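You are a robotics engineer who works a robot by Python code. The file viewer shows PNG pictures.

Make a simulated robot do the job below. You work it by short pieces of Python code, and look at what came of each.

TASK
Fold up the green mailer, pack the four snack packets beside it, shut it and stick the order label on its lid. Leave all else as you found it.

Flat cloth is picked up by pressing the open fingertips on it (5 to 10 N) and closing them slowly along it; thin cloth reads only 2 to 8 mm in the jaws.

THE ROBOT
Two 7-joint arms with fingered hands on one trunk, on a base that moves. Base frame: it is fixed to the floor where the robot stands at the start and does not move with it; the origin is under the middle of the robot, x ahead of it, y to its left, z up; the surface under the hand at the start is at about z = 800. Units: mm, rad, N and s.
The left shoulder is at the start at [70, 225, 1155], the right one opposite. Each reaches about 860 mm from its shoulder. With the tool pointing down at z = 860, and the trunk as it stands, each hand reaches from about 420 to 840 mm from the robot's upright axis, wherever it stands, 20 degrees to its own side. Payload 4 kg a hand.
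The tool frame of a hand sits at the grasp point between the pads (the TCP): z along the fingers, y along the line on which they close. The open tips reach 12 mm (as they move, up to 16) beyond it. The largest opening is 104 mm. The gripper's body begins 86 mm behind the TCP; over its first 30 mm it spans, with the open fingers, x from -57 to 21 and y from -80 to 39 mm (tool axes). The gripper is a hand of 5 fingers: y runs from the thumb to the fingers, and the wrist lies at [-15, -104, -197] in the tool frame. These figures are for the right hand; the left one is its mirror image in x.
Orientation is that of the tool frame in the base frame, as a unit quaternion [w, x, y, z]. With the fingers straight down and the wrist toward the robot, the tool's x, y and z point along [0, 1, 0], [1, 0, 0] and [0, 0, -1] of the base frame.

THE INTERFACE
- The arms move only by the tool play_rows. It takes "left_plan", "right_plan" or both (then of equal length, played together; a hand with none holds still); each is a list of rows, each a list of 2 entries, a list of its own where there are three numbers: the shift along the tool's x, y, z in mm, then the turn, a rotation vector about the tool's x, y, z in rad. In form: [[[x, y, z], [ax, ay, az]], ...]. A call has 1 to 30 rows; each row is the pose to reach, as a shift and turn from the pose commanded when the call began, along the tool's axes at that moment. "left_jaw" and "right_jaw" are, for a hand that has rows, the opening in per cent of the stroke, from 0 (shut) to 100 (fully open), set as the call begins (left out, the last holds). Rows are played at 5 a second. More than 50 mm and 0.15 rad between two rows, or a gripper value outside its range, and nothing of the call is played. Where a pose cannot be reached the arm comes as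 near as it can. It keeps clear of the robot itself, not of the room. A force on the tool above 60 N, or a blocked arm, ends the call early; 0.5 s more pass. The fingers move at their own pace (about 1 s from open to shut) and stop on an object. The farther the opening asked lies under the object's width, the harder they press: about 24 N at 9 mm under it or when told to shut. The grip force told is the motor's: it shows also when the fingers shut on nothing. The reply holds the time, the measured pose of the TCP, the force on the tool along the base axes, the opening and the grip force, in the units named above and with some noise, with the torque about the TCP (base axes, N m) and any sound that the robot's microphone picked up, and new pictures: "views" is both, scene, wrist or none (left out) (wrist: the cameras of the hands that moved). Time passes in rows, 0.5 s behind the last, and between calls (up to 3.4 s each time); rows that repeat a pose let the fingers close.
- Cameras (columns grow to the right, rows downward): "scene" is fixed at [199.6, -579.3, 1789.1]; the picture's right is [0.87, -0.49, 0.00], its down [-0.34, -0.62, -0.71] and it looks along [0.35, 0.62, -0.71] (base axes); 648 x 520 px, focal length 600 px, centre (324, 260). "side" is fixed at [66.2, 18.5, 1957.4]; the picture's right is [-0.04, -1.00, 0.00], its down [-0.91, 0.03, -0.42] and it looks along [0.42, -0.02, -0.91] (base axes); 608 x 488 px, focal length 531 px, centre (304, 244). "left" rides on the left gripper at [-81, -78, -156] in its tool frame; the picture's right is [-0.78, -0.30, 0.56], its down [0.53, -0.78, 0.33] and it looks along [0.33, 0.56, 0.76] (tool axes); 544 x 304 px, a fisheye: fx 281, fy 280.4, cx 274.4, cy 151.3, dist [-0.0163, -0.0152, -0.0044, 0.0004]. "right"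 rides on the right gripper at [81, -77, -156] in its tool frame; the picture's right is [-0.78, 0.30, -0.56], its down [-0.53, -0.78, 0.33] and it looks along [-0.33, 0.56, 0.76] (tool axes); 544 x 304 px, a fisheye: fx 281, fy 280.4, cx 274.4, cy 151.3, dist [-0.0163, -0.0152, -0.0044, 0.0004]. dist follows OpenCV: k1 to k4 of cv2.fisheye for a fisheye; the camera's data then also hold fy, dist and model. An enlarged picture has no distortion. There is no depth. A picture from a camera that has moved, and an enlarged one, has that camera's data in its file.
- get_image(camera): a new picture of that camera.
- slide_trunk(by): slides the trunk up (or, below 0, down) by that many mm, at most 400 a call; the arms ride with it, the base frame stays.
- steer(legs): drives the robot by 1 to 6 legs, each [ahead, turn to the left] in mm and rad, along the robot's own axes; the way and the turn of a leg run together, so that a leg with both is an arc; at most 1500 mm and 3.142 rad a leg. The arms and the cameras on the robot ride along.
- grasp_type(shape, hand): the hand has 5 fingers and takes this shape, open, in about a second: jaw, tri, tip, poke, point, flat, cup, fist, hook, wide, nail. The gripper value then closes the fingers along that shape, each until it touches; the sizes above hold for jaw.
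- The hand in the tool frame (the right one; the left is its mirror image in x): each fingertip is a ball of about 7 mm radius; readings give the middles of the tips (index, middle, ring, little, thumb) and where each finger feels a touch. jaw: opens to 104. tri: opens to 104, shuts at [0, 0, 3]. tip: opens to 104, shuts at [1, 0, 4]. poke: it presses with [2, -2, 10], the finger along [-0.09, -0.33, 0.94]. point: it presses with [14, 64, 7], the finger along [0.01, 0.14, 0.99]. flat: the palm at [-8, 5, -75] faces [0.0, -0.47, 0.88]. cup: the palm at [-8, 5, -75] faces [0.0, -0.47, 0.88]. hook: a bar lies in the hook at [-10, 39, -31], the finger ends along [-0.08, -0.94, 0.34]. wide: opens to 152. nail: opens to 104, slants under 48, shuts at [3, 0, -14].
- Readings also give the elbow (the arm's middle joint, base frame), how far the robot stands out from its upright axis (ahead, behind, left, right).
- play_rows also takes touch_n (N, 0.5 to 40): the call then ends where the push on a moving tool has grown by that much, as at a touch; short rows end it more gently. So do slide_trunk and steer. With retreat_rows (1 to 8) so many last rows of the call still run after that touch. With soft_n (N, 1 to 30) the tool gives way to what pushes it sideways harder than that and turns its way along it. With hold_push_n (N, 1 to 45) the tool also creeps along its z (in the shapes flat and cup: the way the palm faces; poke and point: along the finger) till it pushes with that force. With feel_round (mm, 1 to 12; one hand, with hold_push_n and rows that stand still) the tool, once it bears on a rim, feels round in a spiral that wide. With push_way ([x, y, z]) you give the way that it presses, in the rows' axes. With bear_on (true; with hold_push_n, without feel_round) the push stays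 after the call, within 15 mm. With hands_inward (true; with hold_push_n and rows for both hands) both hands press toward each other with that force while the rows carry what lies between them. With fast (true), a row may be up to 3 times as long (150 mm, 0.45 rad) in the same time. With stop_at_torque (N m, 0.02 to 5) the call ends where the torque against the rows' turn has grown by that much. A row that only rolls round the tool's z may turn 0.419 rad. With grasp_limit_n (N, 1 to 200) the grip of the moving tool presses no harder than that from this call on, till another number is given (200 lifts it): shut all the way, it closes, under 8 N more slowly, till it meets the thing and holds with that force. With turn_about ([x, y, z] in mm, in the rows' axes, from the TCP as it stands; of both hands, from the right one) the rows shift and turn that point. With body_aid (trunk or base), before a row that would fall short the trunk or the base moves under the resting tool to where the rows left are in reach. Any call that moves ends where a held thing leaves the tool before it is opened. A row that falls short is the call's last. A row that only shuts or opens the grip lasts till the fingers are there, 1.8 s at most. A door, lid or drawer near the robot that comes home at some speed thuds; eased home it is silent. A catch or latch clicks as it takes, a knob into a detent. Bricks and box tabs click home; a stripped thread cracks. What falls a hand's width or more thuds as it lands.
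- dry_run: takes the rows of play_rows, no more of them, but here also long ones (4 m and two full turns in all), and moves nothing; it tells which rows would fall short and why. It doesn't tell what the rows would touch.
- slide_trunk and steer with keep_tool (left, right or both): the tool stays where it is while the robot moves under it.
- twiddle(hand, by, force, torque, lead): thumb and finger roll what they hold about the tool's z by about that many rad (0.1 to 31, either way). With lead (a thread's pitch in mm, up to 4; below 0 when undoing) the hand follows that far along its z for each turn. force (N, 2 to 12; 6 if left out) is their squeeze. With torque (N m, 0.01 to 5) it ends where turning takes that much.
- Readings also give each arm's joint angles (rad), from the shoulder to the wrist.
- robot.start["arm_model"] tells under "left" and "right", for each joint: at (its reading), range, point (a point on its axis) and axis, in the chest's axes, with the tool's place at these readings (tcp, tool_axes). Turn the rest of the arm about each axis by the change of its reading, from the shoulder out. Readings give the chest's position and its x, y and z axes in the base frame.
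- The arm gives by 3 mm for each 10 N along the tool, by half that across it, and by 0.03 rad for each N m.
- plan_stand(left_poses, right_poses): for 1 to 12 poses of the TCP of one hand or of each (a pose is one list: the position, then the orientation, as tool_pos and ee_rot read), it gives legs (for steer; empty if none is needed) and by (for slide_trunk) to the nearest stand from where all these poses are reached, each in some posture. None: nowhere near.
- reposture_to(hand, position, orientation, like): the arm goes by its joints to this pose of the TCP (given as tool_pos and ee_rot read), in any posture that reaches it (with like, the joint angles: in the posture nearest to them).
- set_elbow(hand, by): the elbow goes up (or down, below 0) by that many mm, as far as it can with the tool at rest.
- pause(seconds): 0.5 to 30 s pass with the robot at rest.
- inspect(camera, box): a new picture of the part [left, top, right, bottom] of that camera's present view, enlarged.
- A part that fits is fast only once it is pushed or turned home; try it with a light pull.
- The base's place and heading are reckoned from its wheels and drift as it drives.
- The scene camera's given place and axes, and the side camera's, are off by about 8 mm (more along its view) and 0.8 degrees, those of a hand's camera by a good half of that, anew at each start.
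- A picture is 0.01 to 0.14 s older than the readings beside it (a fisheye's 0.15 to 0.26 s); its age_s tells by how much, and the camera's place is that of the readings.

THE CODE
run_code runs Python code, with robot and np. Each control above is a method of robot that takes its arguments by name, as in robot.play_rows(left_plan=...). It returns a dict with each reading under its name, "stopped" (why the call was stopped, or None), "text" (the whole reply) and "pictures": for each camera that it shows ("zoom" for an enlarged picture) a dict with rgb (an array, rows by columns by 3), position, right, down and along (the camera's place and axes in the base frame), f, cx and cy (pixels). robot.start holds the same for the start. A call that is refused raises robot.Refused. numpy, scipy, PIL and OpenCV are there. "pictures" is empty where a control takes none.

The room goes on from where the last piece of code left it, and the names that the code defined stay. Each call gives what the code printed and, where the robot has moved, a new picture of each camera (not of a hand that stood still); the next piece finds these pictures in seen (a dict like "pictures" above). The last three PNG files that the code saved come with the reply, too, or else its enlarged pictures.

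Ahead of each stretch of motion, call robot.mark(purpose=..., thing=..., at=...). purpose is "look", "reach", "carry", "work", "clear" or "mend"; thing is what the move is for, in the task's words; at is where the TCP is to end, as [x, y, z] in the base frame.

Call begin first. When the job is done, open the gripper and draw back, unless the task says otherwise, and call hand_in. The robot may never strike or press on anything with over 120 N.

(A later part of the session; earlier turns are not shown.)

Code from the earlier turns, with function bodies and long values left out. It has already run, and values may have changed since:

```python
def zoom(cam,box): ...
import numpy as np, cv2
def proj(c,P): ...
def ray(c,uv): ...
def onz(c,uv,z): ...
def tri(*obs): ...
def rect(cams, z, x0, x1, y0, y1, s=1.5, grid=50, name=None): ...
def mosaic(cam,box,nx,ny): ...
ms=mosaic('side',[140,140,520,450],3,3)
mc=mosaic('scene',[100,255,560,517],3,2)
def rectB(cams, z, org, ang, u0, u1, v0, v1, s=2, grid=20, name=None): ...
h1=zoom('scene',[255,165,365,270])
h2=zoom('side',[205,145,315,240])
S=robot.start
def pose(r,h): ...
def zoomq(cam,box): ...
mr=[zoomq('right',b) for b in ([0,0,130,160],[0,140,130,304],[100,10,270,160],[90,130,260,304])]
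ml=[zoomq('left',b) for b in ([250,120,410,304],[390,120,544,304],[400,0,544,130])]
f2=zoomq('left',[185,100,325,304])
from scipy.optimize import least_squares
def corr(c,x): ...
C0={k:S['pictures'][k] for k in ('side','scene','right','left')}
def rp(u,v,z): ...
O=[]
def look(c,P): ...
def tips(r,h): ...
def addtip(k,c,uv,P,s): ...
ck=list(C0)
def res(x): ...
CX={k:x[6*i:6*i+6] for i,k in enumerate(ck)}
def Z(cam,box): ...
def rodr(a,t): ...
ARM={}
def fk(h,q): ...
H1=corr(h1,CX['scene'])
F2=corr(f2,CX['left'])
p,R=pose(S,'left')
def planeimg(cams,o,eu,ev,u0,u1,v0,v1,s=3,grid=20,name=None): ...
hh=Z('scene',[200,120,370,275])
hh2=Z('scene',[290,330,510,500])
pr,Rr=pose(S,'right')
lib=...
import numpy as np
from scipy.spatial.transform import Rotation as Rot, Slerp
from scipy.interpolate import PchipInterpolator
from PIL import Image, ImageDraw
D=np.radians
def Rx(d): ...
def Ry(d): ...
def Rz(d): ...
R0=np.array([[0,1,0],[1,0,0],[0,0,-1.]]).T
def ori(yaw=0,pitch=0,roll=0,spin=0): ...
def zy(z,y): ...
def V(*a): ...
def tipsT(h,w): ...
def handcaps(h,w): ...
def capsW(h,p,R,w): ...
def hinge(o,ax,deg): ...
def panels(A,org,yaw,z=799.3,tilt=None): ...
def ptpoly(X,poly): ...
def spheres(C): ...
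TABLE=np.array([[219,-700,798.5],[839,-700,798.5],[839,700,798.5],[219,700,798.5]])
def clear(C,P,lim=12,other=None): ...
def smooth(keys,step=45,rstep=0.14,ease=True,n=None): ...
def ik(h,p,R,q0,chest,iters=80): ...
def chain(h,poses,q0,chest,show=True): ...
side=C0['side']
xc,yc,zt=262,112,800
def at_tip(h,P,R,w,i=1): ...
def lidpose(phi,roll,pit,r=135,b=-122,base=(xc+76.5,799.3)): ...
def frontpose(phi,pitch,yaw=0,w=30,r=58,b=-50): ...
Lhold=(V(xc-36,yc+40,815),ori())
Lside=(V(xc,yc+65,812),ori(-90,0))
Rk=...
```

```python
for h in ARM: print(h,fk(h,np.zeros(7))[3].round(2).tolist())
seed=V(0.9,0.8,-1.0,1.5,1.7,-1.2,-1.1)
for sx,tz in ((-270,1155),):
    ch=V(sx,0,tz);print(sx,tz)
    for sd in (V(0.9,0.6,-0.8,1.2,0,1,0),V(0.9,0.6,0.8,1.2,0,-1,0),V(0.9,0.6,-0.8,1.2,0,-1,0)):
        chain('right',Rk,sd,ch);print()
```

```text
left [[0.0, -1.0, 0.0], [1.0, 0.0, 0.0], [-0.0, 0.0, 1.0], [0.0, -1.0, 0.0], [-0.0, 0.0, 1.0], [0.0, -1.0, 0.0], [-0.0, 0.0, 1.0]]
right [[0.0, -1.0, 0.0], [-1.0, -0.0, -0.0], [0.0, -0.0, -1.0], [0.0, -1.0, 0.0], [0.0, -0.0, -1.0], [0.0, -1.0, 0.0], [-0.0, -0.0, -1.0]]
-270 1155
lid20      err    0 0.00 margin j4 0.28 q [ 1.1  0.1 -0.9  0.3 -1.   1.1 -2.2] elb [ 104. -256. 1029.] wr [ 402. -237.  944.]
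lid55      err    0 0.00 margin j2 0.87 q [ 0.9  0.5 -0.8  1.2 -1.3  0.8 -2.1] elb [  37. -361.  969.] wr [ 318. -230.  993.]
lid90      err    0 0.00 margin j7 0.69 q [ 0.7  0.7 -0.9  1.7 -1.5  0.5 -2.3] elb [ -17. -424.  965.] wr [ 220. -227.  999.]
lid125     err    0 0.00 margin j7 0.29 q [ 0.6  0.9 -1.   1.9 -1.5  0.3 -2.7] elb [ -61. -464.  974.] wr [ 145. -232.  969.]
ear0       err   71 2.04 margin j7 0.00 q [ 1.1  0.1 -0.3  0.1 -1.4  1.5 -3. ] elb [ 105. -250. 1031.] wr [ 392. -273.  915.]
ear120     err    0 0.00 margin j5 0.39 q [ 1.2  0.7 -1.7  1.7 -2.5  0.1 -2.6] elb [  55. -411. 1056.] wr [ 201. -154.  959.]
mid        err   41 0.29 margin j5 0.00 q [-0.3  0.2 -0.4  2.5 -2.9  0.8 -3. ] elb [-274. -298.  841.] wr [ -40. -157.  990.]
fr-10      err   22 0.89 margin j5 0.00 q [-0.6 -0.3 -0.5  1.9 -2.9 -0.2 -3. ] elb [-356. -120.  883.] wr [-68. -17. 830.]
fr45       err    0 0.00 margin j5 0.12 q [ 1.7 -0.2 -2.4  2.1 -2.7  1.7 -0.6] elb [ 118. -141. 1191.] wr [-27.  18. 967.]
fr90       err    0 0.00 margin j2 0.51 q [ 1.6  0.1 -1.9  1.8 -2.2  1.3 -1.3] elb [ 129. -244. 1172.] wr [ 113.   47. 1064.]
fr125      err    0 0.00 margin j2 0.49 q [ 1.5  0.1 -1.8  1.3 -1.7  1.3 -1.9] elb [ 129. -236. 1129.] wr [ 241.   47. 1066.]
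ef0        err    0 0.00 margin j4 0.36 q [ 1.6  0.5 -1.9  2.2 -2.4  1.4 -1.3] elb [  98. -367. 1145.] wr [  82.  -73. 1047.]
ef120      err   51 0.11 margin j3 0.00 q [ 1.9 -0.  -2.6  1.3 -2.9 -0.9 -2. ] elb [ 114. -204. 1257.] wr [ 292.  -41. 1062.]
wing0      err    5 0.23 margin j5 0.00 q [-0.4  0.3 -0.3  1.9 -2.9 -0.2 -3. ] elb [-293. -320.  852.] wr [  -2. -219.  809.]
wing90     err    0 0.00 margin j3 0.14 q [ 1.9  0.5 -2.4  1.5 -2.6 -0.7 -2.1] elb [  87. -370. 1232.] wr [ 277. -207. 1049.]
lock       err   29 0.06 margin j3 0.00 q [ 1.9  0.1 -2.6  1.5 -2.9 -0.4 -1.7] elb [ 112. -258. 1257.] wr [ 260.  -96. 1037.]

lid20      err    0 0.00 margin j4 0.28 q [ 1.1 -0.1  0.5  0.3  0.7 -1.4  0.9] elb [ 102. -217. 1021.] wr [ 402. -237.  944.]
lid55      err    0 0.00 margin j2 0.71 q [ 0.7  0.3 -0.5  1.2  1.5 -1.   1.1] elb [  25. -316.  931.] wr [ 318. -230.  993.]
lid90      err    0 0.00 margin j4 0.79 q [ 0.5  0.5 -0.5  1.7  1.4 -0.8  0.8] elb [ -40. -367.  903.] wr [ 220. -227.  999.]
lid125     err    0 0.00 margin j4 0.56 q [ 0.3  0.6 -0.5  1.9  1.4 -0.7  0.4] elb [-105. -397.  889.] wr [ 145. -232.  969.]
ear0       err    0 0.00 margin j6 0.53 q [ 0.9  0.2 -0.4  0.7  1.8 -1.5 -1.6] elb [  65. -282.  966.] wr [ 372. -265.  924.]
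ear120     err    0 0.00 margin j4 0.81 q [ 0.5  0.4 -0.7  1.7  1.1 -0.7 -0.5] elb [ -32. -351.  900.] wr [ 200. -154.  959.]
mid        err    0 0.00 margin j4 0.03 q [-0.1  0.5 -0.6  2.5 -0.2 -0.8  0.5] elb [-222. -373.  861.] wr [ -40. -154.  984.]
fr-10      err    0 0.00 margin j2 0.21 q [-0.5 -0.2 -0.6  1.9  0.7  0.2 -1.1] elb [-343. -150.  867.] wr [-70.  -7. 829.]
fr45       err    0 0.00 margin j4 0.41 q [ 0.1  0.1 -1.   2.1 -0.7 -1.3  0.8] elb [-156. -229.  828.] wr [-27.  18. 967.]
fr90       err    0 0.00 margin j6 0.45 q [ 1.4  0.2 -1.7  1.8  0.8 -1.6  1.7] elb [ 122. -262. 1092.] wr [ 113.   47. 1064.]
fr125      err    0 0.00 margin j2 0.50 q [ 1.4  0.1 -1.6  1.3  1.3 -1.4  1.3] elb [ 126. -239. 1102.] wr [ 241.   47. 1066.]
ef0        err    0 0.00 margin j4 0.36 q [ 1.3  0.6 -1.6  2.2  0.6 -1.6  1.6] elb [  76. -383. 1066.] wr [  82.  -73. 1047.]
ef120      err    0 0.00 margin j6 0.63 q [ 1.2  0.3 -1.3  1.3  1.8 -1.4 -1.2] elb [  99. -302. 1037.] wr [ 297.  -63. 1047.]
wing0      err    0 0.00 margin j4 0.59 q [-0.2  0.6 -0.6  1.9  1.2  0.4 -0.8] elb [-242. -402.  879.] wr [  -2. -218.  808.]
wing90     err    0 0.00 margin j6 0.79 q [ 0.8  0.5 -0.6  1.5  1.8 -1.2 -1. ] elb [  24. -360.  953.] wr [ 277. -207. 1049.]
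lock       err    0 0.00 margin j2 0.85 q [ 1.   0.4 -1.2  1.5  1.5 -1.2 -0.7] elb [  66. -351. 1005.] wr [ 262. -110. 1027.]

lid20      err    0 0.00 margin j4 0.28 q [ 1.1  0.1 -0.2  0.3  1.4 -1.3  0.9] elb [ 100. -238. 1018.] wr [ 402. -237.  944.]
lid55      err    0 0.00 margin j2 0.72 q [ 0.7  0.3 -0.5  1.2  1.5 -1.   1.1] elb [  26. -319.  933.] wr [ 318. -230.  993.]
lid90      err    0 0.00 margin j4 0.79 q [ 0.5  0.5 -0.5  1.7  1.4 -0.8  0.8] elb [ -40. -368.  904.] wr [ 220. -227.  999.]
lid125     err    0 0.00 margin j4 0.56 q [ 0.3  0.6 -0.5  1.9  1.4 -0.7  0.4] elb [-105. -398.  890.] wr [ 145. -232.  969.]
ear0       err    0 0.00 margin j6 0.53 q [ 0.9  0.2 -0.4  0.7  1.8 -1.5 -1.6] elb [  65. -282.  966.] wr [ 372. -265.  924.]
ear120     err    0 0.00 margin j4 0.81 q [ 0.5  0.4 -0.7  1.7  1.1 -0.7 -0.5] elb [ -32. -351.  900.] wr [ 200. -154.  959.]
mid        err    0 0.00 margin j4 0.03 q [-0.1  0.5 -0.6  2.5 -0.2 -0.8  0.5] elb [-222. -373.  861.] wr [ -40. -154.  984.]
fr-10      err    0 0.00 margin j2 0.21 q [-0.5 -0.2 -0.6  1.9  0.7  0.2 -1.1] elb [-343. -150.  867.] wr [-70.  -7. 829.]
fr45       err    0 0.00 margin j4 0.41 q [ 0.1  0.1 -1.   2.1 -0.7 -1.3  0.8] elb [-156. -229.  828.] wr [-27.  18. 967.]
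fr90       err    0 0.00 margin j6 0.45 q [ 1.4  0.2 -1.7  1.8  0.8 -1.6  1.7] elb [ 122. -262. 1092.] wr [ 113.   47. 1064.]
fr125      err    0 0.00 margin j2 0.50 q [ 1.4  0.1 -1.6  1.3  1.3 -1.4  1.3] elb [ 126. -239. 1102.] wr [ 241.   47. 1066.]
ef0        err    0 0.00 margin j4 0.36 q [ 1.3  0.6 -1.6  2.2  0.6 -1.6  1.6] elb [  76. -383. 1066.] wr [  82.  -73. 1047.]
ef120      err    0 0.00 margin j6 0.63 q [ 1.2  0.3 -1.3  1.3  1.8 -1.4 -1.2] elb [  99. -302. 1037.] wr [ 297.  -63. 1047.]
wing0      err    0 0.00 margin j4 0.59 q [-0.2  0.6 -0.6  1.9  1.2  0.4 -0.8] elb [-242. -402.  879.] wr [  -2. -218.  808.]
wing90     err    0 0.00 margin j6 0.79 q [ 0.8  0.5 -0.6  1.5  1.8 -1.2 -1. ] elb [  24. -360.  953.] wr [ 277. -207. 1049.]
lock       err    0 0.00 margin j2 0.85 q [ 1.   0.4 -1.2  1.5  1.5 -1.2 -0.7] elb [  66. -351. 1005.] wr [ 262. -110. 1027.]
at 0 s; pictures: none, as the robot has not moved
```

```python
LAST=S
def show(r,hands=('left','right')):
    print('t',r['clock'],'stopped',r['stopped'])
    for h in hands:
        print(h,V(*r[h+'_tool_pos']),'F',V(*r[h+'_contact_force']),'M',r[h+'_moment'],'w',r[h+'_width'],'g',r[h+'_gripper_force'],'q',V(*r[h+'_joint angles']))
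    ex=[l for l in r['text'].split('\n') if not l.startswith(('clock','left_tool','left_ee','left_cont','left_mom','left_wid','left_grip','left_shape','left_fingertips','left_joint','left_elbow','right_tool','right_ee','right_cont','right_mom','right_wid','right_grip','right_shape','right_fingertips','right_joint','right_elbow','trunk travel','robot x','stands out','chest '))]
    if ex: print(' | '.join(ex))
robot.mark(purpose='reach',thing='green mailer',at=[320,95,1057])
r=LAST=robot.steer(legs=[[-255,0]])
print(r['text'])
```

```text
clock: 2.3
left_tool_pos: [319.4, 95.6, 1059.0]
left_ee_rot: [0.001, 0.707, 0.707, 0.001]
left_contact_force: [-0.3, -0.3, -0.5]
left_moment: [0.01, 0.01, 0.02]
left_width: 103.7
left_gripper_force: 0.0
left_shape: jaw
left_fingertips: [[-6.0, 57.6, 2.7], [11.2, 59.0, 3.7], [28.4, 60.4, -0.4], [42.9, 56.9, -19.4], [0.3, -58.5, 1.7]]
left_joint angles: [1.246, 0.391, -0.819, 1.803, 0.726, -1.904, 0.908]
left_elbow: [111.5, 335.7, 1070.0]
right_tool_pos: [230.5, -334.5, 1085.1]
right_ee_rot: [-0.001, 0.706, 0.708, 0.001]
right_contact_force: [-0.2, 0.7, 0.3]
right_moment: [0.0, 0.0, 0.0]
right_width: 103.5
right_gripper_force: 0.0
right_shape: jaw
right_fingertips: [[5.7, 58.2, 2.9], [-10.6, 59.6, 4.6], [-27.2, 58.9, -0.6], [-42.6, 56.2, -19.2], [-0.2, -58.4, 1.6]]
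right_joint angles: [-0.175, 2.1, 0.314, 2.08, 1.635, -0.906, 0.785]
right_elbow: [-138.8, -509.5, 1321.4]
trunk travel left (down, up): [-650.0, 290.0]
robot x, y, heading: [-255.1, 1.5, -0.0]
stands out: [651.0, 270.0, 412.0, 588.0]
chest position: [-256.7, -1.5, 1153.4]
chest axes: [[1.0, 0.0014, 0.0008], [-0.0014, 1.0, 0.0001], [-0.0008, -0.0001, 1.0]]
at 2 s; pictures: scene, right, left, side
```

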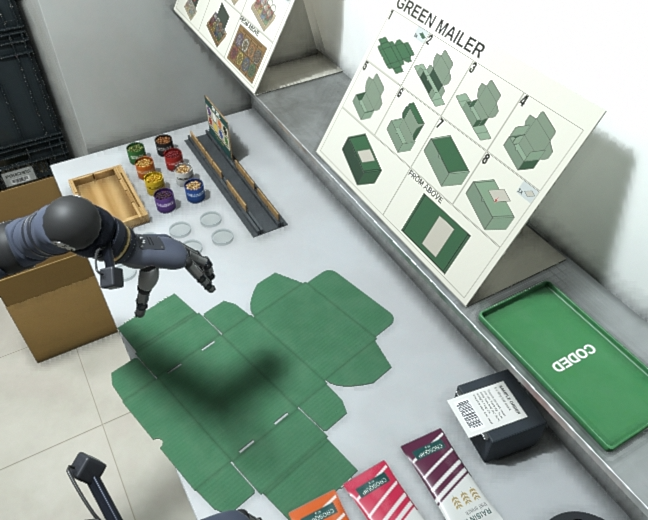

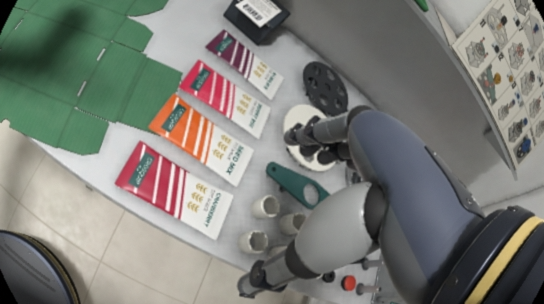

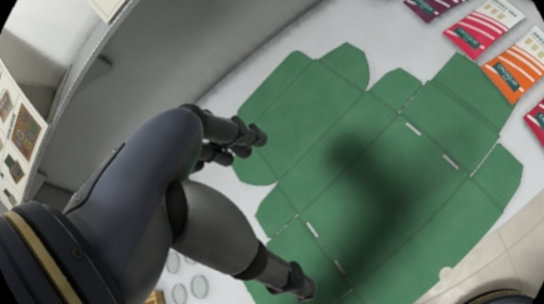

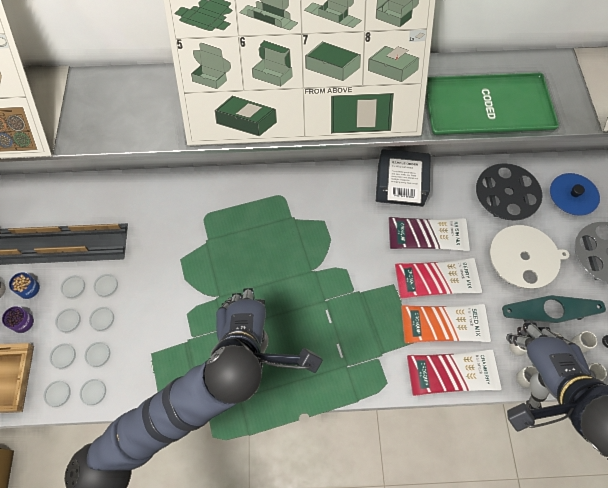

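```python
def overlay(c,P=None,pts=None,name=None,scale=1,caps=None,col=(255,0,255)):
    im=Image.fromarray(c['rgb'])
    if scale!=1: im=im.resize((int(im.width*scale),int(im.height*scale)),Image.BICUBIC)
    d=ImageDraw.Draw(im)
    if P:
        for n,poly in P.items():
            Q=np.vstack([np.linspace(poly[i],poly[(i+1)%len(poly)],8) for i in range(len(poly))])
            if ((Q-c['position'])@c['along']).min()<=5: continue
            d.line([tuple(u) for u in proj(c,Q)*scale],fill=col)
    if pts is not None:
        for Q in pts:
            u,v=proj(c,Q)*scale;rr=scale*7*c['f']/np.linalg.norm(Q-c['position']);d.ellipse([u-rr,v-rr,u+rr,v+rr],outline=(255,0,0))
    if name: im.save(name)
    return im
def grid(ims,name,cols=2):
    w=max(i.width for i in ims);h=max(i.height for i in ims);rows=(len(ims)+cols-1)//cols
    G=Image.new('RGB',(w*cols,h*rows))
    for k,i in enumerate(ims): G.paste(i,((k%cols)*w,(k//cols)*h))
    G.save(name)
P0=panels({},(356.1,56.4),14.3,z=800)
r=LAST;T=np.vstack([tips(r,'left'),tips(r,'right')])
grid([overlay(Z('left',[330,40,544,254]),P0,T),overlay(Z('right',[0,0,200,200]),P0,T),overlay(Z('side',[140,190,420,445]),P0,T),overlay(Z('scene',[100,230,400,520]),P0,T)],'a.png')
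grid([overlay(Z('side',[205,275,305,355]),None,T),overlay(Z('side',[495,310,595,390]),None,T),overlay(Z('scene',[120,235,230,325]),None,T),overlay(Z('right',[30,110,200,240]))],'b.png')
```

```text
at 2 s; pictures: a.png, b.png
```

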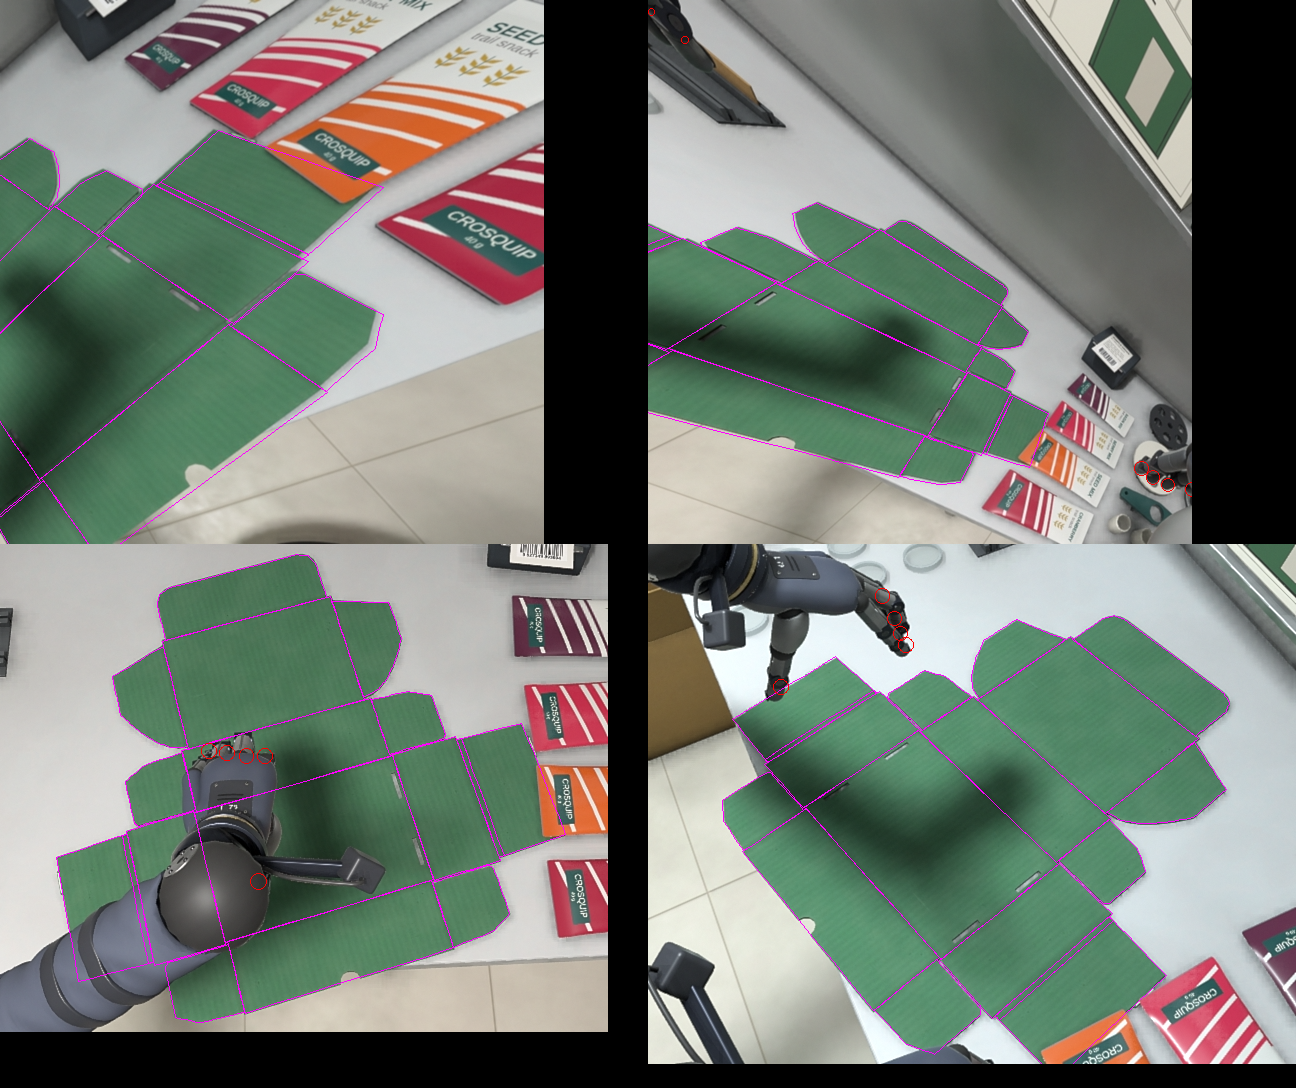

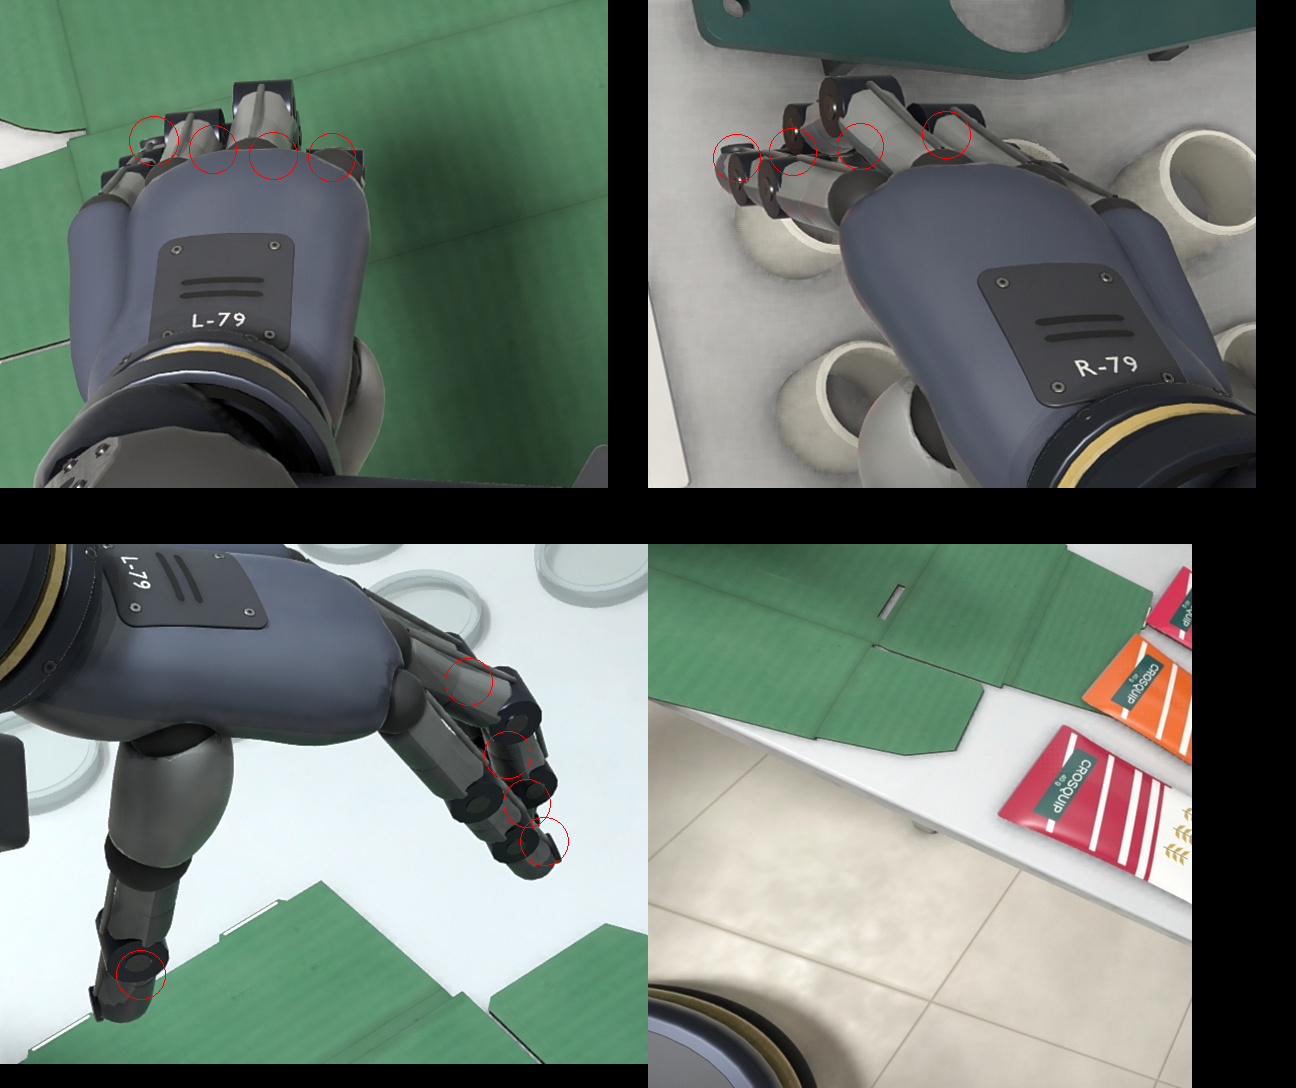

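```python
for i in range(4):
    g=robot.get_image(camera='left');c=g['pictures']['left'];print(list(g.keys()),c['position'],(c['along']*1000))
print(g['text'])
print(seen['left']['position'],seen['left']['along']*1000)
p,R=pose(LAST,'left');print(p+R@V(-81,-78,-156))
```

```text
['stopped', 'text', 'taken', 'pictures'] [ 240.1   14.8 1214.1] [ 554.1  335.4 -761.9]
['stopped', 'text', 'taken', 'pictures'] [ 240.1   14.8 1214.1] [ 554.1  335.4 -761.9]
['stopped', 'text', 'taken', 'pictures'] [ 240.1   14.8 1214.1] [ 554.1  335.4 -761.9]
['stopped', 'text', 'taken', 'pictures'] [ 240.1   14.8 1214.1] [ 554.1  335.4 -761.9]
taken
[ 240.1   14.8 1214.1] [ 554.1  335.4 -761.9]
[ 241.    14.6 1214.8]
at 2 s; pictures: none, as the robot has not moved
```

```python
from scipy.ndimage import map_coordinates
def greenness(rgb):
    f=rgb.astype(float);return (f[...,1]-(f[...,0]+f[...,2])/2)/(f.sum(-1)/3+10)
# straight outer edges (a,b) with outward normals
E=[]
for s in (1,-1):
    E+=[((90,s*190),(132,s*190),(0,s)),((-90,s*190),(-132,s*190),(0,s)),((226,s*179),(270,s*179),(0,s)),((310,s*105),(352,s*105),(0,s)),((-154,s*20),(-154,s*112),(-1,0)),((73.7,s*212),(71.2,s*278),(1,0)),((-73.7,s*212),(-71.2,s*245),(-1,0))]
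E+=[((376,-75),(376,75),(1,0)),((-20,283),(20,283),(0,1))]
def edgeobs(c,cc,org,yaw,rng=7):
    g=greenness(c['rgb']);lum=c['rgb'].astype(float).mean(-1);out=[];Rb=Rz(yaw);o=V(org[0],org[1],800)
    for k,(A,B,n) in enumerate(E):
        for t in np.linspace(0,1,5):
            q=V(*A)*(1-t)+V(*B)*t;ds=np.linspace(-rng,rng,57)
            W=o+np.c_[q[0]+ds*n[0],q[1]+ds*n[1],0*ds]@Rb.T
            if ((W-cc['position'])@cc['along']).min()<10: continue
            uv=proj(cc,W)
            if uv.min()<2 or uv[:,0].max()>g.shape[1]-2 or uv[:,1].max()>g.shape[0]-2: continue
            gv=map_coordinates(g,[uv[:,1]-.5,uv[:,0]-.5],order=1);lv=map_coordinates(lum,[uv[:,1]-.5,uv[:,0]-.5],order=1)
            if gv[:8].min()<0.2 or abs(gv[-8:]).max()>0.08 or lv[-8:].mean()<lv[:8].mean()+30: continue
            mid=(lv[:8].mean()+lv[-8:].mean())/2;i=np.where(lv>mid)[0][0]
            if i==0: continue
            f=(mid-lv[i-1])/(lv[i]-lv[i-1]);u=uv[i-1]*(1-f)+uv[i]*f
            out.append((k,look(c,c['position']+ray(c,u))))
    return out
mr1=[zoomq('right',b) for b in ([0,0,130,100],[0,60,130,180],[70,10,190,130])]
ml1=[zoomq('left',b) for b in ([230,30,390,190],[370,30,544,190],[230,170,390,304],[370,170,544,304])]
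views=[('side',0,ms),('scene',0,mc),('right',0,mr),('left',0,ml),('right',1,mr1),('left',1,ml1)]
EO=[]
for k,st,cs in views:
    n0=len(EO)
    for c in cs:
        for e,dl in edgeobs(c,corr(c,CX[k]),(356.1,56.4),14.3): EO.append((k,st,c,e,dl))
    print(k,st,len(EO)-n0)
tz=[zoomq('scene',[120,235,230,325]),zoomq('side',[495,310,595,390])]
def toolfromcam(h,c):
    # tool pose from the hand camera's reported pose
    A=np.stack([c['right'],c['down'],c['along']],1);c0=C0[h];A0=np.stack([c0['right'],c0['down'],c0['along']],1)
    m=ARM[h];p0=m['tcp']+V(*S['chest position']);Rt=m['R']
    R=A@np.linalg.inv(A0)@Rt;U,_,Vt=np.linalg.svd(R);R=U@Vt
    return c['position']-R@(Rt.T@(c0['position']-p0)),R
for h in ('left','right'): print(toolfromcam(h,seen[h])[0],pose(LAST,h)[0],toolfromcam(h,C0[h])[0],pose(S,h)[0])
tipL=np.array(LAST['left_fingertips']);tipR=np.array(LAST['right_fingertips'])
pl,Rl=toolfromcam('left',seen['left']);prr,Rrr=toolfromcam('right',seen['right'])
TO=[o+(0,) for o in O if not isinstance(o[3],str)]
def dlof(c,uv): return look(c,c['position']+ray(c,uv))
TO+=[('scene',tz[0],dlof(tz[0],(126,998-544)),Rl@tipL[4]+pl,1.5,1),('scene',tz[0],dlof(tz[0],(533,855-544)),Rl@tipL[0]+pl,1.5,1),('side',tz[1],dlof(tz[1],(738-648,168)),Rrr@tipR[0]+prr,1.5,1)]
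def res2(x):
    X={k:x[6*i:6*i+6] for i,k in enumerate(ck)};bx,by,bz,byaw=x[24:28];dr=x[28:31];eo=x[31:]
    Rd=Rz(dr[2]);cen=V(-255,0,0)
    w=lambda P:Rd@(P-cen)+cen+V(dr[0],dr[1],0)
    Rb=Rz(byaw);o=V(bx,by,bz);r=[];cache={}
    def cam(k,c):
        if id(c) not in cache:
            cc=corr(c,X[k]);cache[id(c)]=(cc['position'],np.stack([cc['right'],cc['down'],cc['along']],1))
        return cache[id(c)]
    for k,st,c,e,dl in EO:
        p,A=cam(k,c);d=A@dl
        if st: p=w(p);d=Rd@d
        Q=Rb.T@(p+d*(bz-p[2])/d[2]-o);A_,B_,n=E[e];t=V(*B_)-V(*A_);nn=V(t[1],-t[0]);nn/=np.linalg.norm(nn)
        r.append(((Q[:2]-V(*A_))@nn-eo[e])/0.8)
    for k,c,dl,P,s,st in TO:
        p,A=cam(k,c);d=A@dl;d/=np.linalg.norm(d)
        r+=list(np.cross((w(P) if st else P)-p,d)/s)
    for k in ck:
        f=1 if k in('side','scene') else .55
        r+=list(X[k][:3]/(np.array([5,5,9])*f))+list(X[k][3:]/(0.009*f))
    return np.r_[r,eo/0.7,dr/V(4,4,0.4),(bz-802)/5]
x0=np.r_[np.concatenate([CX[k] for k in ck]),356.1,56.4,800,14.3,0,0,0,np.zeros(len(E))]
sol=least_squares(res2,x0,x_scale='jac',loss='soft_l1');x=sol.x
print('rms',np.sqrt(np.mean(sol.fun**2)),'blank',x[24:28],'drift',x[28:31].round(2).tolist(),'edge',x[31:])
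for i,k in enumerate(ck): print(k,x[6*i:6*i+3],np.degrees(x[6*i+3:6*i+6]).round(2).tolist())
print(sol.fun[len(EO):len(EO)+3*len(TO)].reshape(-1,3)*1.5)
```

```text
side 0 56
scene 0 69
right 0 49
left 0 72
right 1 62
left 1 66
[ 318.3   95.9 1058.5] [ 319.4   95.6 1059. ] [ 575.1   96.1 1058. ] [ 575.    95.2 1057.5]
[ 232.1 -333.8 1083. ] [ 230.5 -334.5 1085.1] [ 486.4 -332.4 1084.3] [ 487.1 -332.7 1084.6]
rms 0.807798763767891 blank [355.   54.8 802.5  14.1] drift [-2.91, 1.33, -0.18] edge [-0.2  0.8  0.2 -0.3  0.3  0.5 -0.8  0.1 -0.3 -0.4  0.3 -0.  -0.2  0.2 -0.2  0.6]
side [-3.1  1.1  7. ] [0.31, -0.02, 0.32]
scene [ 5.2 -3.3  0.5] [-0.27, 0.33, -0.05]
right [-0.7 -4.7  0.3] [-0.65, -0.76, -0.15]
left [-0.6 -3.1 -0.3] [0.31, 0.5, 0.08]
[[ 0.7  0.3  0.5]
 [ 0.2  0.9 -0.4]
 [ 0.6  0.3  0.3]
 [ 1.2  1.  -0.4]
 [ 0.7 -1.3 -0.1]
 [ 0.4 -0.7 -0. ]
 [-0.1  0.1 -0. ]
 [-0.7  1.1  0.5]
 [ 0.9 -0.3  0.2]
 [ 0.   0.6  0.5]
 [-0.7 -0.3 -0.4]
 [-0.6 -0.2 -0.2]
 [-0.5 -3.2  1. ]
 [-2.5  1.2  0.9]
 [-0.7  0.3  0.1]
 [-1.  -0.7  0. ]]
at 2 s; pictures: 065_zoom.png, 066_zoom.png, 067_zoom.png
```

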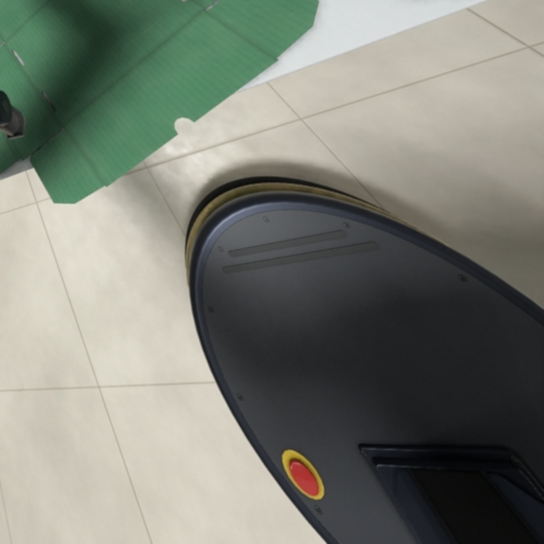

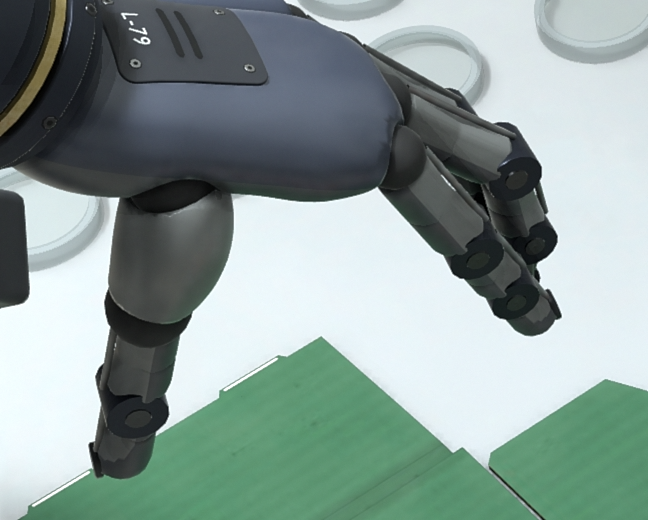

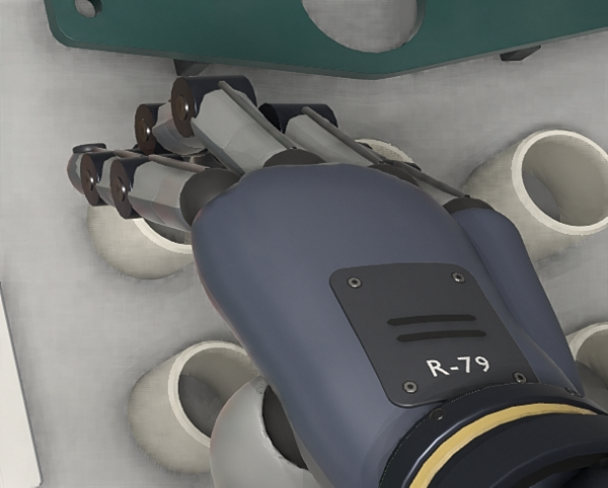

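```python
CX={k:x[6*i:6*i+6].copy() for i,k in enumerate(ck)}
DR=dict(R=Rz(x[30]).T,t=None);cen=V(-255,0,0);DR['t']=cen-DR['R']@(cen+V(x[28],x[29],0))   # world -> present robot frame
def fixcam(cam,c):
    c=corr(c,CX[cam])
    if cam in('side','scene'):
        c['position']=DR['R']@c['position']+DR['t']
        for k in('right','down','along'): c[k]=DR['R']@c[k]
    return c
def Z(cam,box): return fixcam(cam,zoomq(cam,box))
def G(cam): return fixcam(cam,robot.get_image(camera=cam)['pictures'][cam])
def now(h): return toolfromcam(h,robot.get_image(camera=h)['pictures'][h])
print('blank',DR['R']@V(x[24],x[25],x[26])+DR['t'],x[27]-x[30])
CMD={h:now(h) for h in('left','right')}
def torows(h,poses):
    p0,R0_=CMD[h]
    return [[(R0_.T@(p-p0)).round(2).tolist(),Rot.from_matrix(R0_.T@R).as_rotvec().round(4).tolist()] for p,R in poses]
def dry(left=None,right=None):
    kw={}
    if left: kw['left_plan']=torows('left',left)
    if right: kw['right_plan']=torows('right',right)
    print(robot.dry_run(**kw)['text'])
def play(left=None,right=None,quiet=False,**kw):
    global LAST
    if left and right:
        n=max(len(left),len(right));left=left+[left[-1]]*(n-len(left));right=right+[right[-1]]*(n-len(right))
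    if left: kw['left_plan']=torows('left',left)
    if right: kw['right_plan']=torows('right',right)
    r=LAST=robot.play_rows(**kw);hs=[]
    for h,pl in(('left',left),('right',right)):
        if not pl: continue
        hs.append(h)
        if r['stopped'] or 'hold_push_n' in kw or 'soft_n' in kw:
            p,R=now(h);F=V(*r[h+'_contact_force']);Ft=R.T@F
            CMD[h]=(p-R@(Ft*V(.15,.15,.3)),R if (r['stopped'] or 'soft_n' in kw) else pl[-1][1])
        else:
            CMD[h]=pl[-1];p,R=now(h)
            if not quiet: print(h,'off cmd',p-CMD[h][0],np.degrees(Rot.from_matrix(R@CMD[h][1].T).as_rotvec()))
    if not quiet: show(r,hs)
    return r
def path(h,*keys,**kw): return smooth([CMD[h]]+list(keys),**kw)
def both(L,Rr,**kw):
    n=max(len(path('left',*L,**kw)),len(path('right',*Rr,**kw)))
    return dict(left=path('left',*L,n=n,**kw),right=path('right',*Rr,n=n,**kw))
zs=[Z('side',[330,380,430,440]),Z('side',[20,395,120,455]),Z('scene',[150,440,250,520])]
grid([rect(zs[0],800,200,240,-280,-140,6,grid=10),rect(zs[1],800,200,240,420,560,6,grid=10),rect(zs[2],800,200,240,-150,-10,6,grid=10)],'a.png',1)
B0=V(357.7,55.4,802.5);yaw0=14.3
Lp=B0+Rz(yaw0)@V(-32,35,0)
Lkeys=[(Lp+V(0,0,24),ori(yaw0))]
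xc,yc=264,112
Rw=lidpose(22,40,0,b=-225)
dry(**both(Lkeys,[Rw]))
```

```text
blank [357.8  55.4 802.5] 14.309981160664659
right hand would fall short: row 11, 12, 13, 14, 15, 16, 17 (row 11: joint 1, 5 at its end (1 is at the shoulder); short by 26.0 mm and 0.14 rad; another posture of the arm reaches the last pose; with body_aid the robot looks for a place from which the rows are in reach)
left fingertips at the last pose, as now bent (base frame): [[377.0, 89.0, 823.0], [374.0, 106.0, 822.0], [371.0, 123.0, 826.0], [364.0, 136.0, 845.0], [262.0, 66.0, 824.0]]
right fingertips at the last pose, as now bent (base frame): [[479.0, -114.0, 857.0], [467.0, -112.0, 845.0], [454.0, -116.0, 833.0], [443.0, -135.0, 823.0], [400.0, -136.0, 941.0]]
at 2 s; pictures: scene, side, a.png
```

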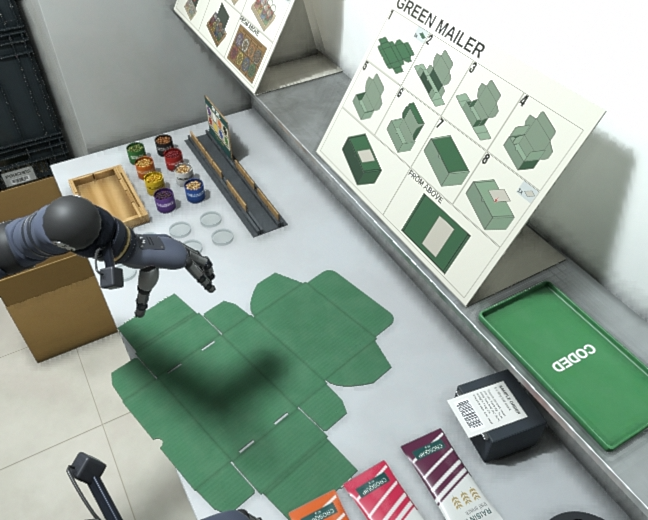

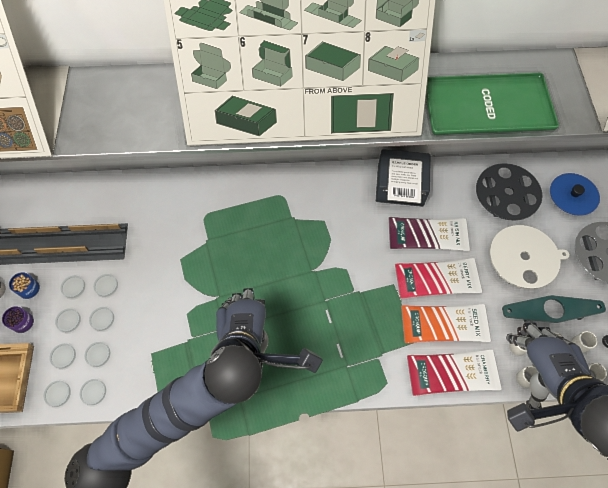

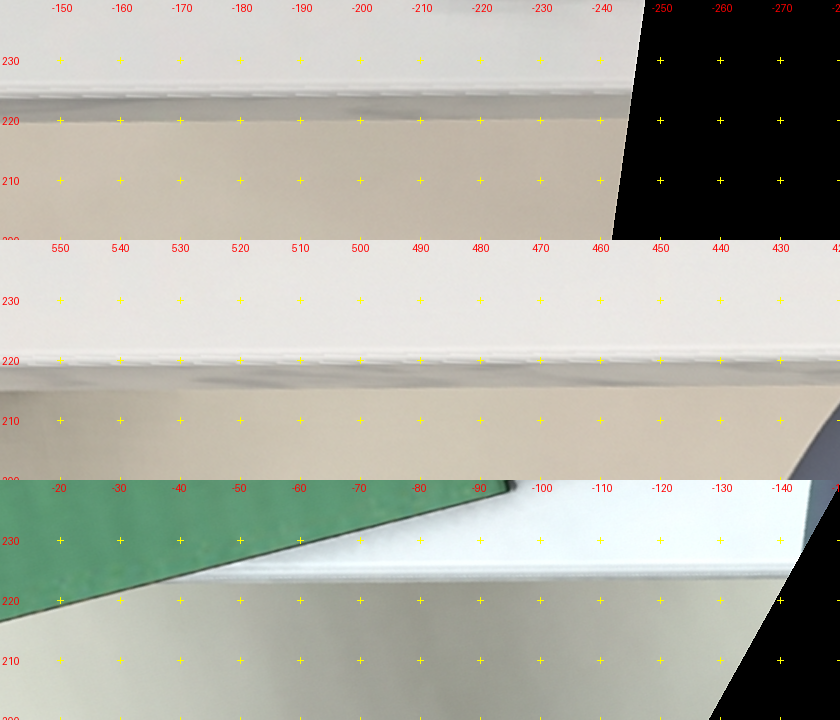

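```python
lib=lib.replace('z=799.3','z=801.2').replace('[[219,-700,798.5],[839,-700,798.5],[839,700,798.5],[219,700,798.5]]','[[227,-700,800.],[843,-700,800],[835,700,800],[219,700,800]]');exec(lib)
robot.mark(purpose='reach',thing='green mailer',at=(Lp+V(0,0,14)).tolist())
r=play(left=path('left',(Lp+V(0,0,22),ori(yaw0))),left_jaw=60)
print(r['left_fingertips']);p,R=now('left');print((np.array(r['left_fingertips'])@R.T+p-B0)@Rz(yaw0))
```

```text
left off cmd [-0.6  0.3 -0.5] [ 0.   0.1 -0.2]
t 4.0 stopped None
left [317.4  80.5 823. ] F [-0.8  0.5  0.3] M [0.02, -0.03, 0.0] w 63.4 g 0.1 q [ 0.9  0.4 -1.1  1.7  0.3 -1.6  1.3]
left joints allow a turn about the tool's z of: [3.665, -1.92]
[[-5.7, 38.2, 3.8], [11.4, 37.8, 4.0], [26.7, 38.8, 0.5], [42.2, 41.1, -11.6], [0.2, -38.8, 3.1]]
[[  5.6  29.6  17.7]
 [  5.3  46.7  17.5]
 [  6.3  62.   21. ]
 [  8.7  77.5  33.1]
 [-71.3  35.8  18.4]]
at 4 s; pictures: scene, left, side
```

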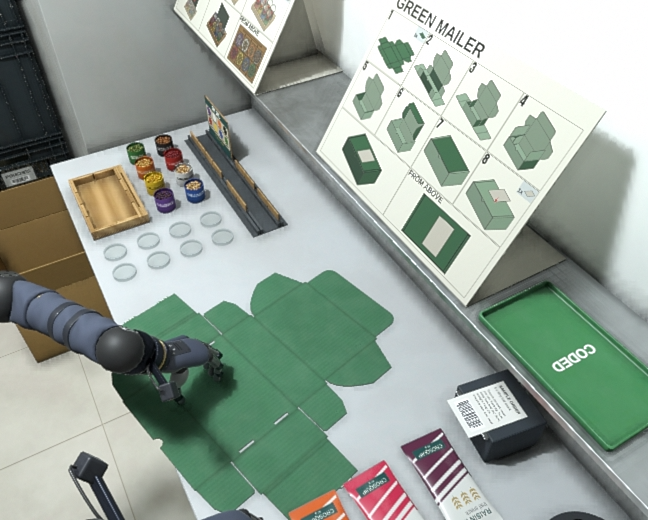

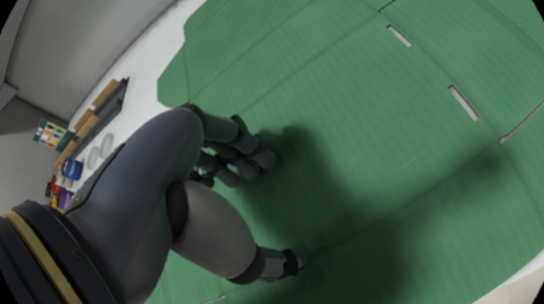

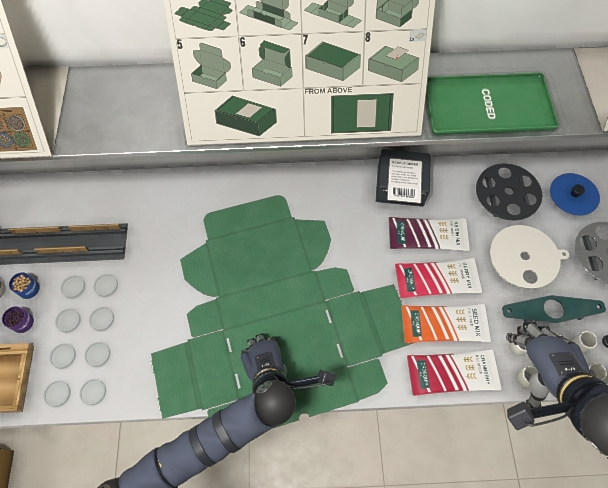

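```python
p=CMD['left'][0]
robot.mark(purpose='reach',thing='green mailer',at=(p+V(0,0,-12)).tolist())
Rl=ori(yaw0,-0.4)
r=play(left=[(p+V(1,0,-d),Rl) for d in (5,9,11,12.5,14,15.5,17)],touch_n=4)
print(r['text']);print(now('left')[0],CMD['left'][0])
```

```text
t 5.6 stopped stopped in row 5 (left hand): the force on the tool changed by as much as was asked; the commanded pose now lies on the row's line, as far along as the tool got
left [320.4  80.2 815. ] F [0.4 0.4 0.8] M [0.0, -0.07, 0.03] w 62.9 g 0.0 q [ 0.9  0.4 -1.1  1.7  0.3 -1.6  1.3]
left_touch: [[-10.6, 40.4, 11.4], [6.7, 38.5, 11.9], -, -, -] | left joints allow a turn about the tool's z of: [3.142, -0.698] | stopped in row 5 (left hand): the force on the tool changed by as much as was asked; the commanded pose now lies on the row's line, as far along as the tool got
clock: 5.6
left_tool_pos: [320.4, 80.2, 815.0]
left_ee_rot: [0.0, 0.616, 0.788, 0.0]
left_contact_force: [0.4, 0.4, 0.8]
left_moment: [0.0, -0.07, 0.03]
left_width: 62.9
left_gripper_force: 0.0
left_shape: jaw
left_fingertips: [[-5.7, 38.2, 3.8], [11.4, 37.8, 4.0], [26.7, 38.8, 0.5], [42.2, 41.1, -11.6], [0.2, -38.8, 3.1]]
left_touch: [[-10.6, 40.4, 11.4], [6.7, 38.5, 11.9], -, -, -]
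left_joint angles: [0.887, 0.396, -1.122, 1.7, 0.332, -1.59, 1.274]
left_elbow: [58.9, 333.6, 967.5]
right_tool_pos: [231.0, -335.1, 1084.3]
right_ee_rot: [-0.001, 0.706, 0.708, 0.001]
right_contact_force: [-0.4, 0.3, 0.9]
right_moment: [0.01, 0.0, 0.01]
right_width: 103.5
right_gripper_force: 0.1
right_shape: jaw
right_fingertips: [[5.7, 58.2, 2.9], [-10.6, 59.6, 4.6], [-27.2, 58.9, -0.6], [-42.6, 56.2, -19.2], [-0.2, -58.4, 1.6]]
right_joint angles: [-0.175, 2.1, 0.314, 2.079, 1.637, -0.906, 0.784]
right_elbow: [-137.2, -507.9, 1319.8]
left joints allow a turn about the tool's z of: [3.142, -0.698]
trunk travel left (down, up): [-650.0, 290.0]
robot x, y, heading: [-255.0, 1.5, -0.0]
stands out: [643.0, 270.0, 409.0, 588.0]
chest position: [-255.2, -1.9, 1155.2]
chest axes: [[1.0, 0.0014, 0.0001], [-0.0014, 1.0, 0.0002], [-0.0001, -0.0002, 1.0]]
stopped in row 5 (left hand): the force on the tool changed by as much as was asked; the commanded pose now lies on the row's line, as far along as the tool got
[321.2  80.8 815.7] [321.2  80.7 815.5]
at 6 s; pictures: scene, left, side
```

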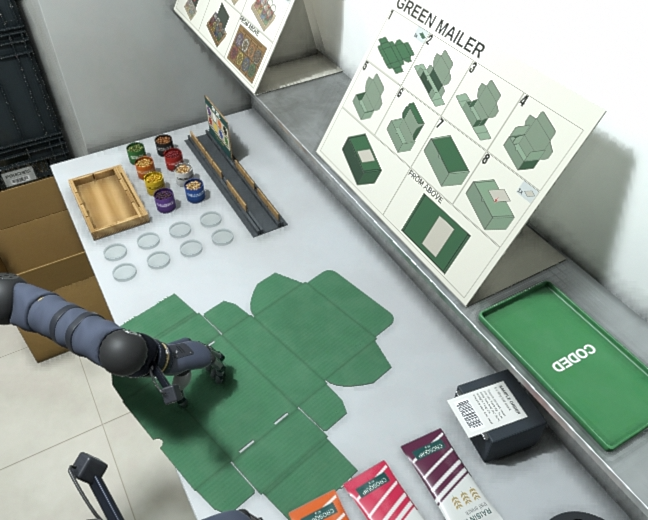

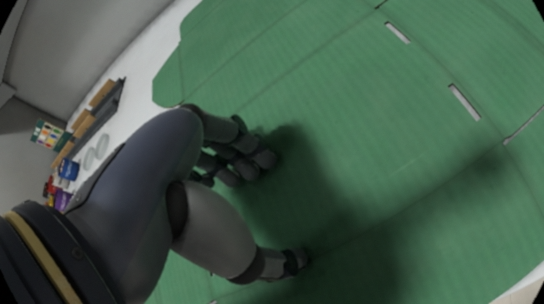

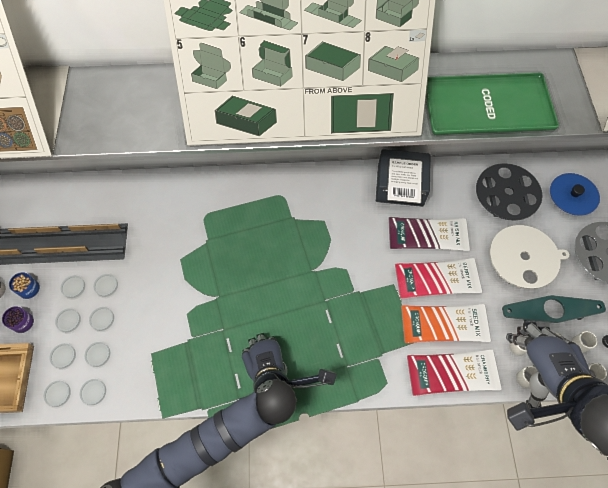

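```python
rel=Rz(yaw0).T@(CMD['left'][0]-B0);print(rel)
def Lon(bx,by,yw,dz=0,pit=0.6): return (V(bx,by,802.5+dz)+Rz(yw)@rel,ori(yw,pit))
keys=[Lon(357.7,55.4,14.3,-1.5),Lon(348,88,11.5,-1.5),Lon(322,108,7,-1.5)]
robot.mark(purpose='work',thing='green mailer',at=keys[-1][0].tolist())
pl=[keys[0],keys[0]]+smooth(keys,step=11)
r=play(left=pl,hold_push_n=8)
print(len(pl))
overlay(Z('side',[100,190,430,445]),panels({},(322,108),7,z=803),name='a.png',scale=1.5)
```

```text
[-29.1  33.5  13. ]
t 7.9 stopped None
left [289.6 135.8 814.9] F [ 2.8 -0.6  8.5] M [-0.04, 0.18, 0.03] w 62.1 g 0.1 q [ 0.8  0.6 -1.1  1.9  0.4 -1.5  1.2]
left_touch: [-, [9.0, 39.1, 11.6], -, -, [-3.0, -43.1, 10.8]] | left joints allow a turn about the tool's z of: [3.84, -1.92]
9
at 8 s; pictures: scene, left, side, a.png
```

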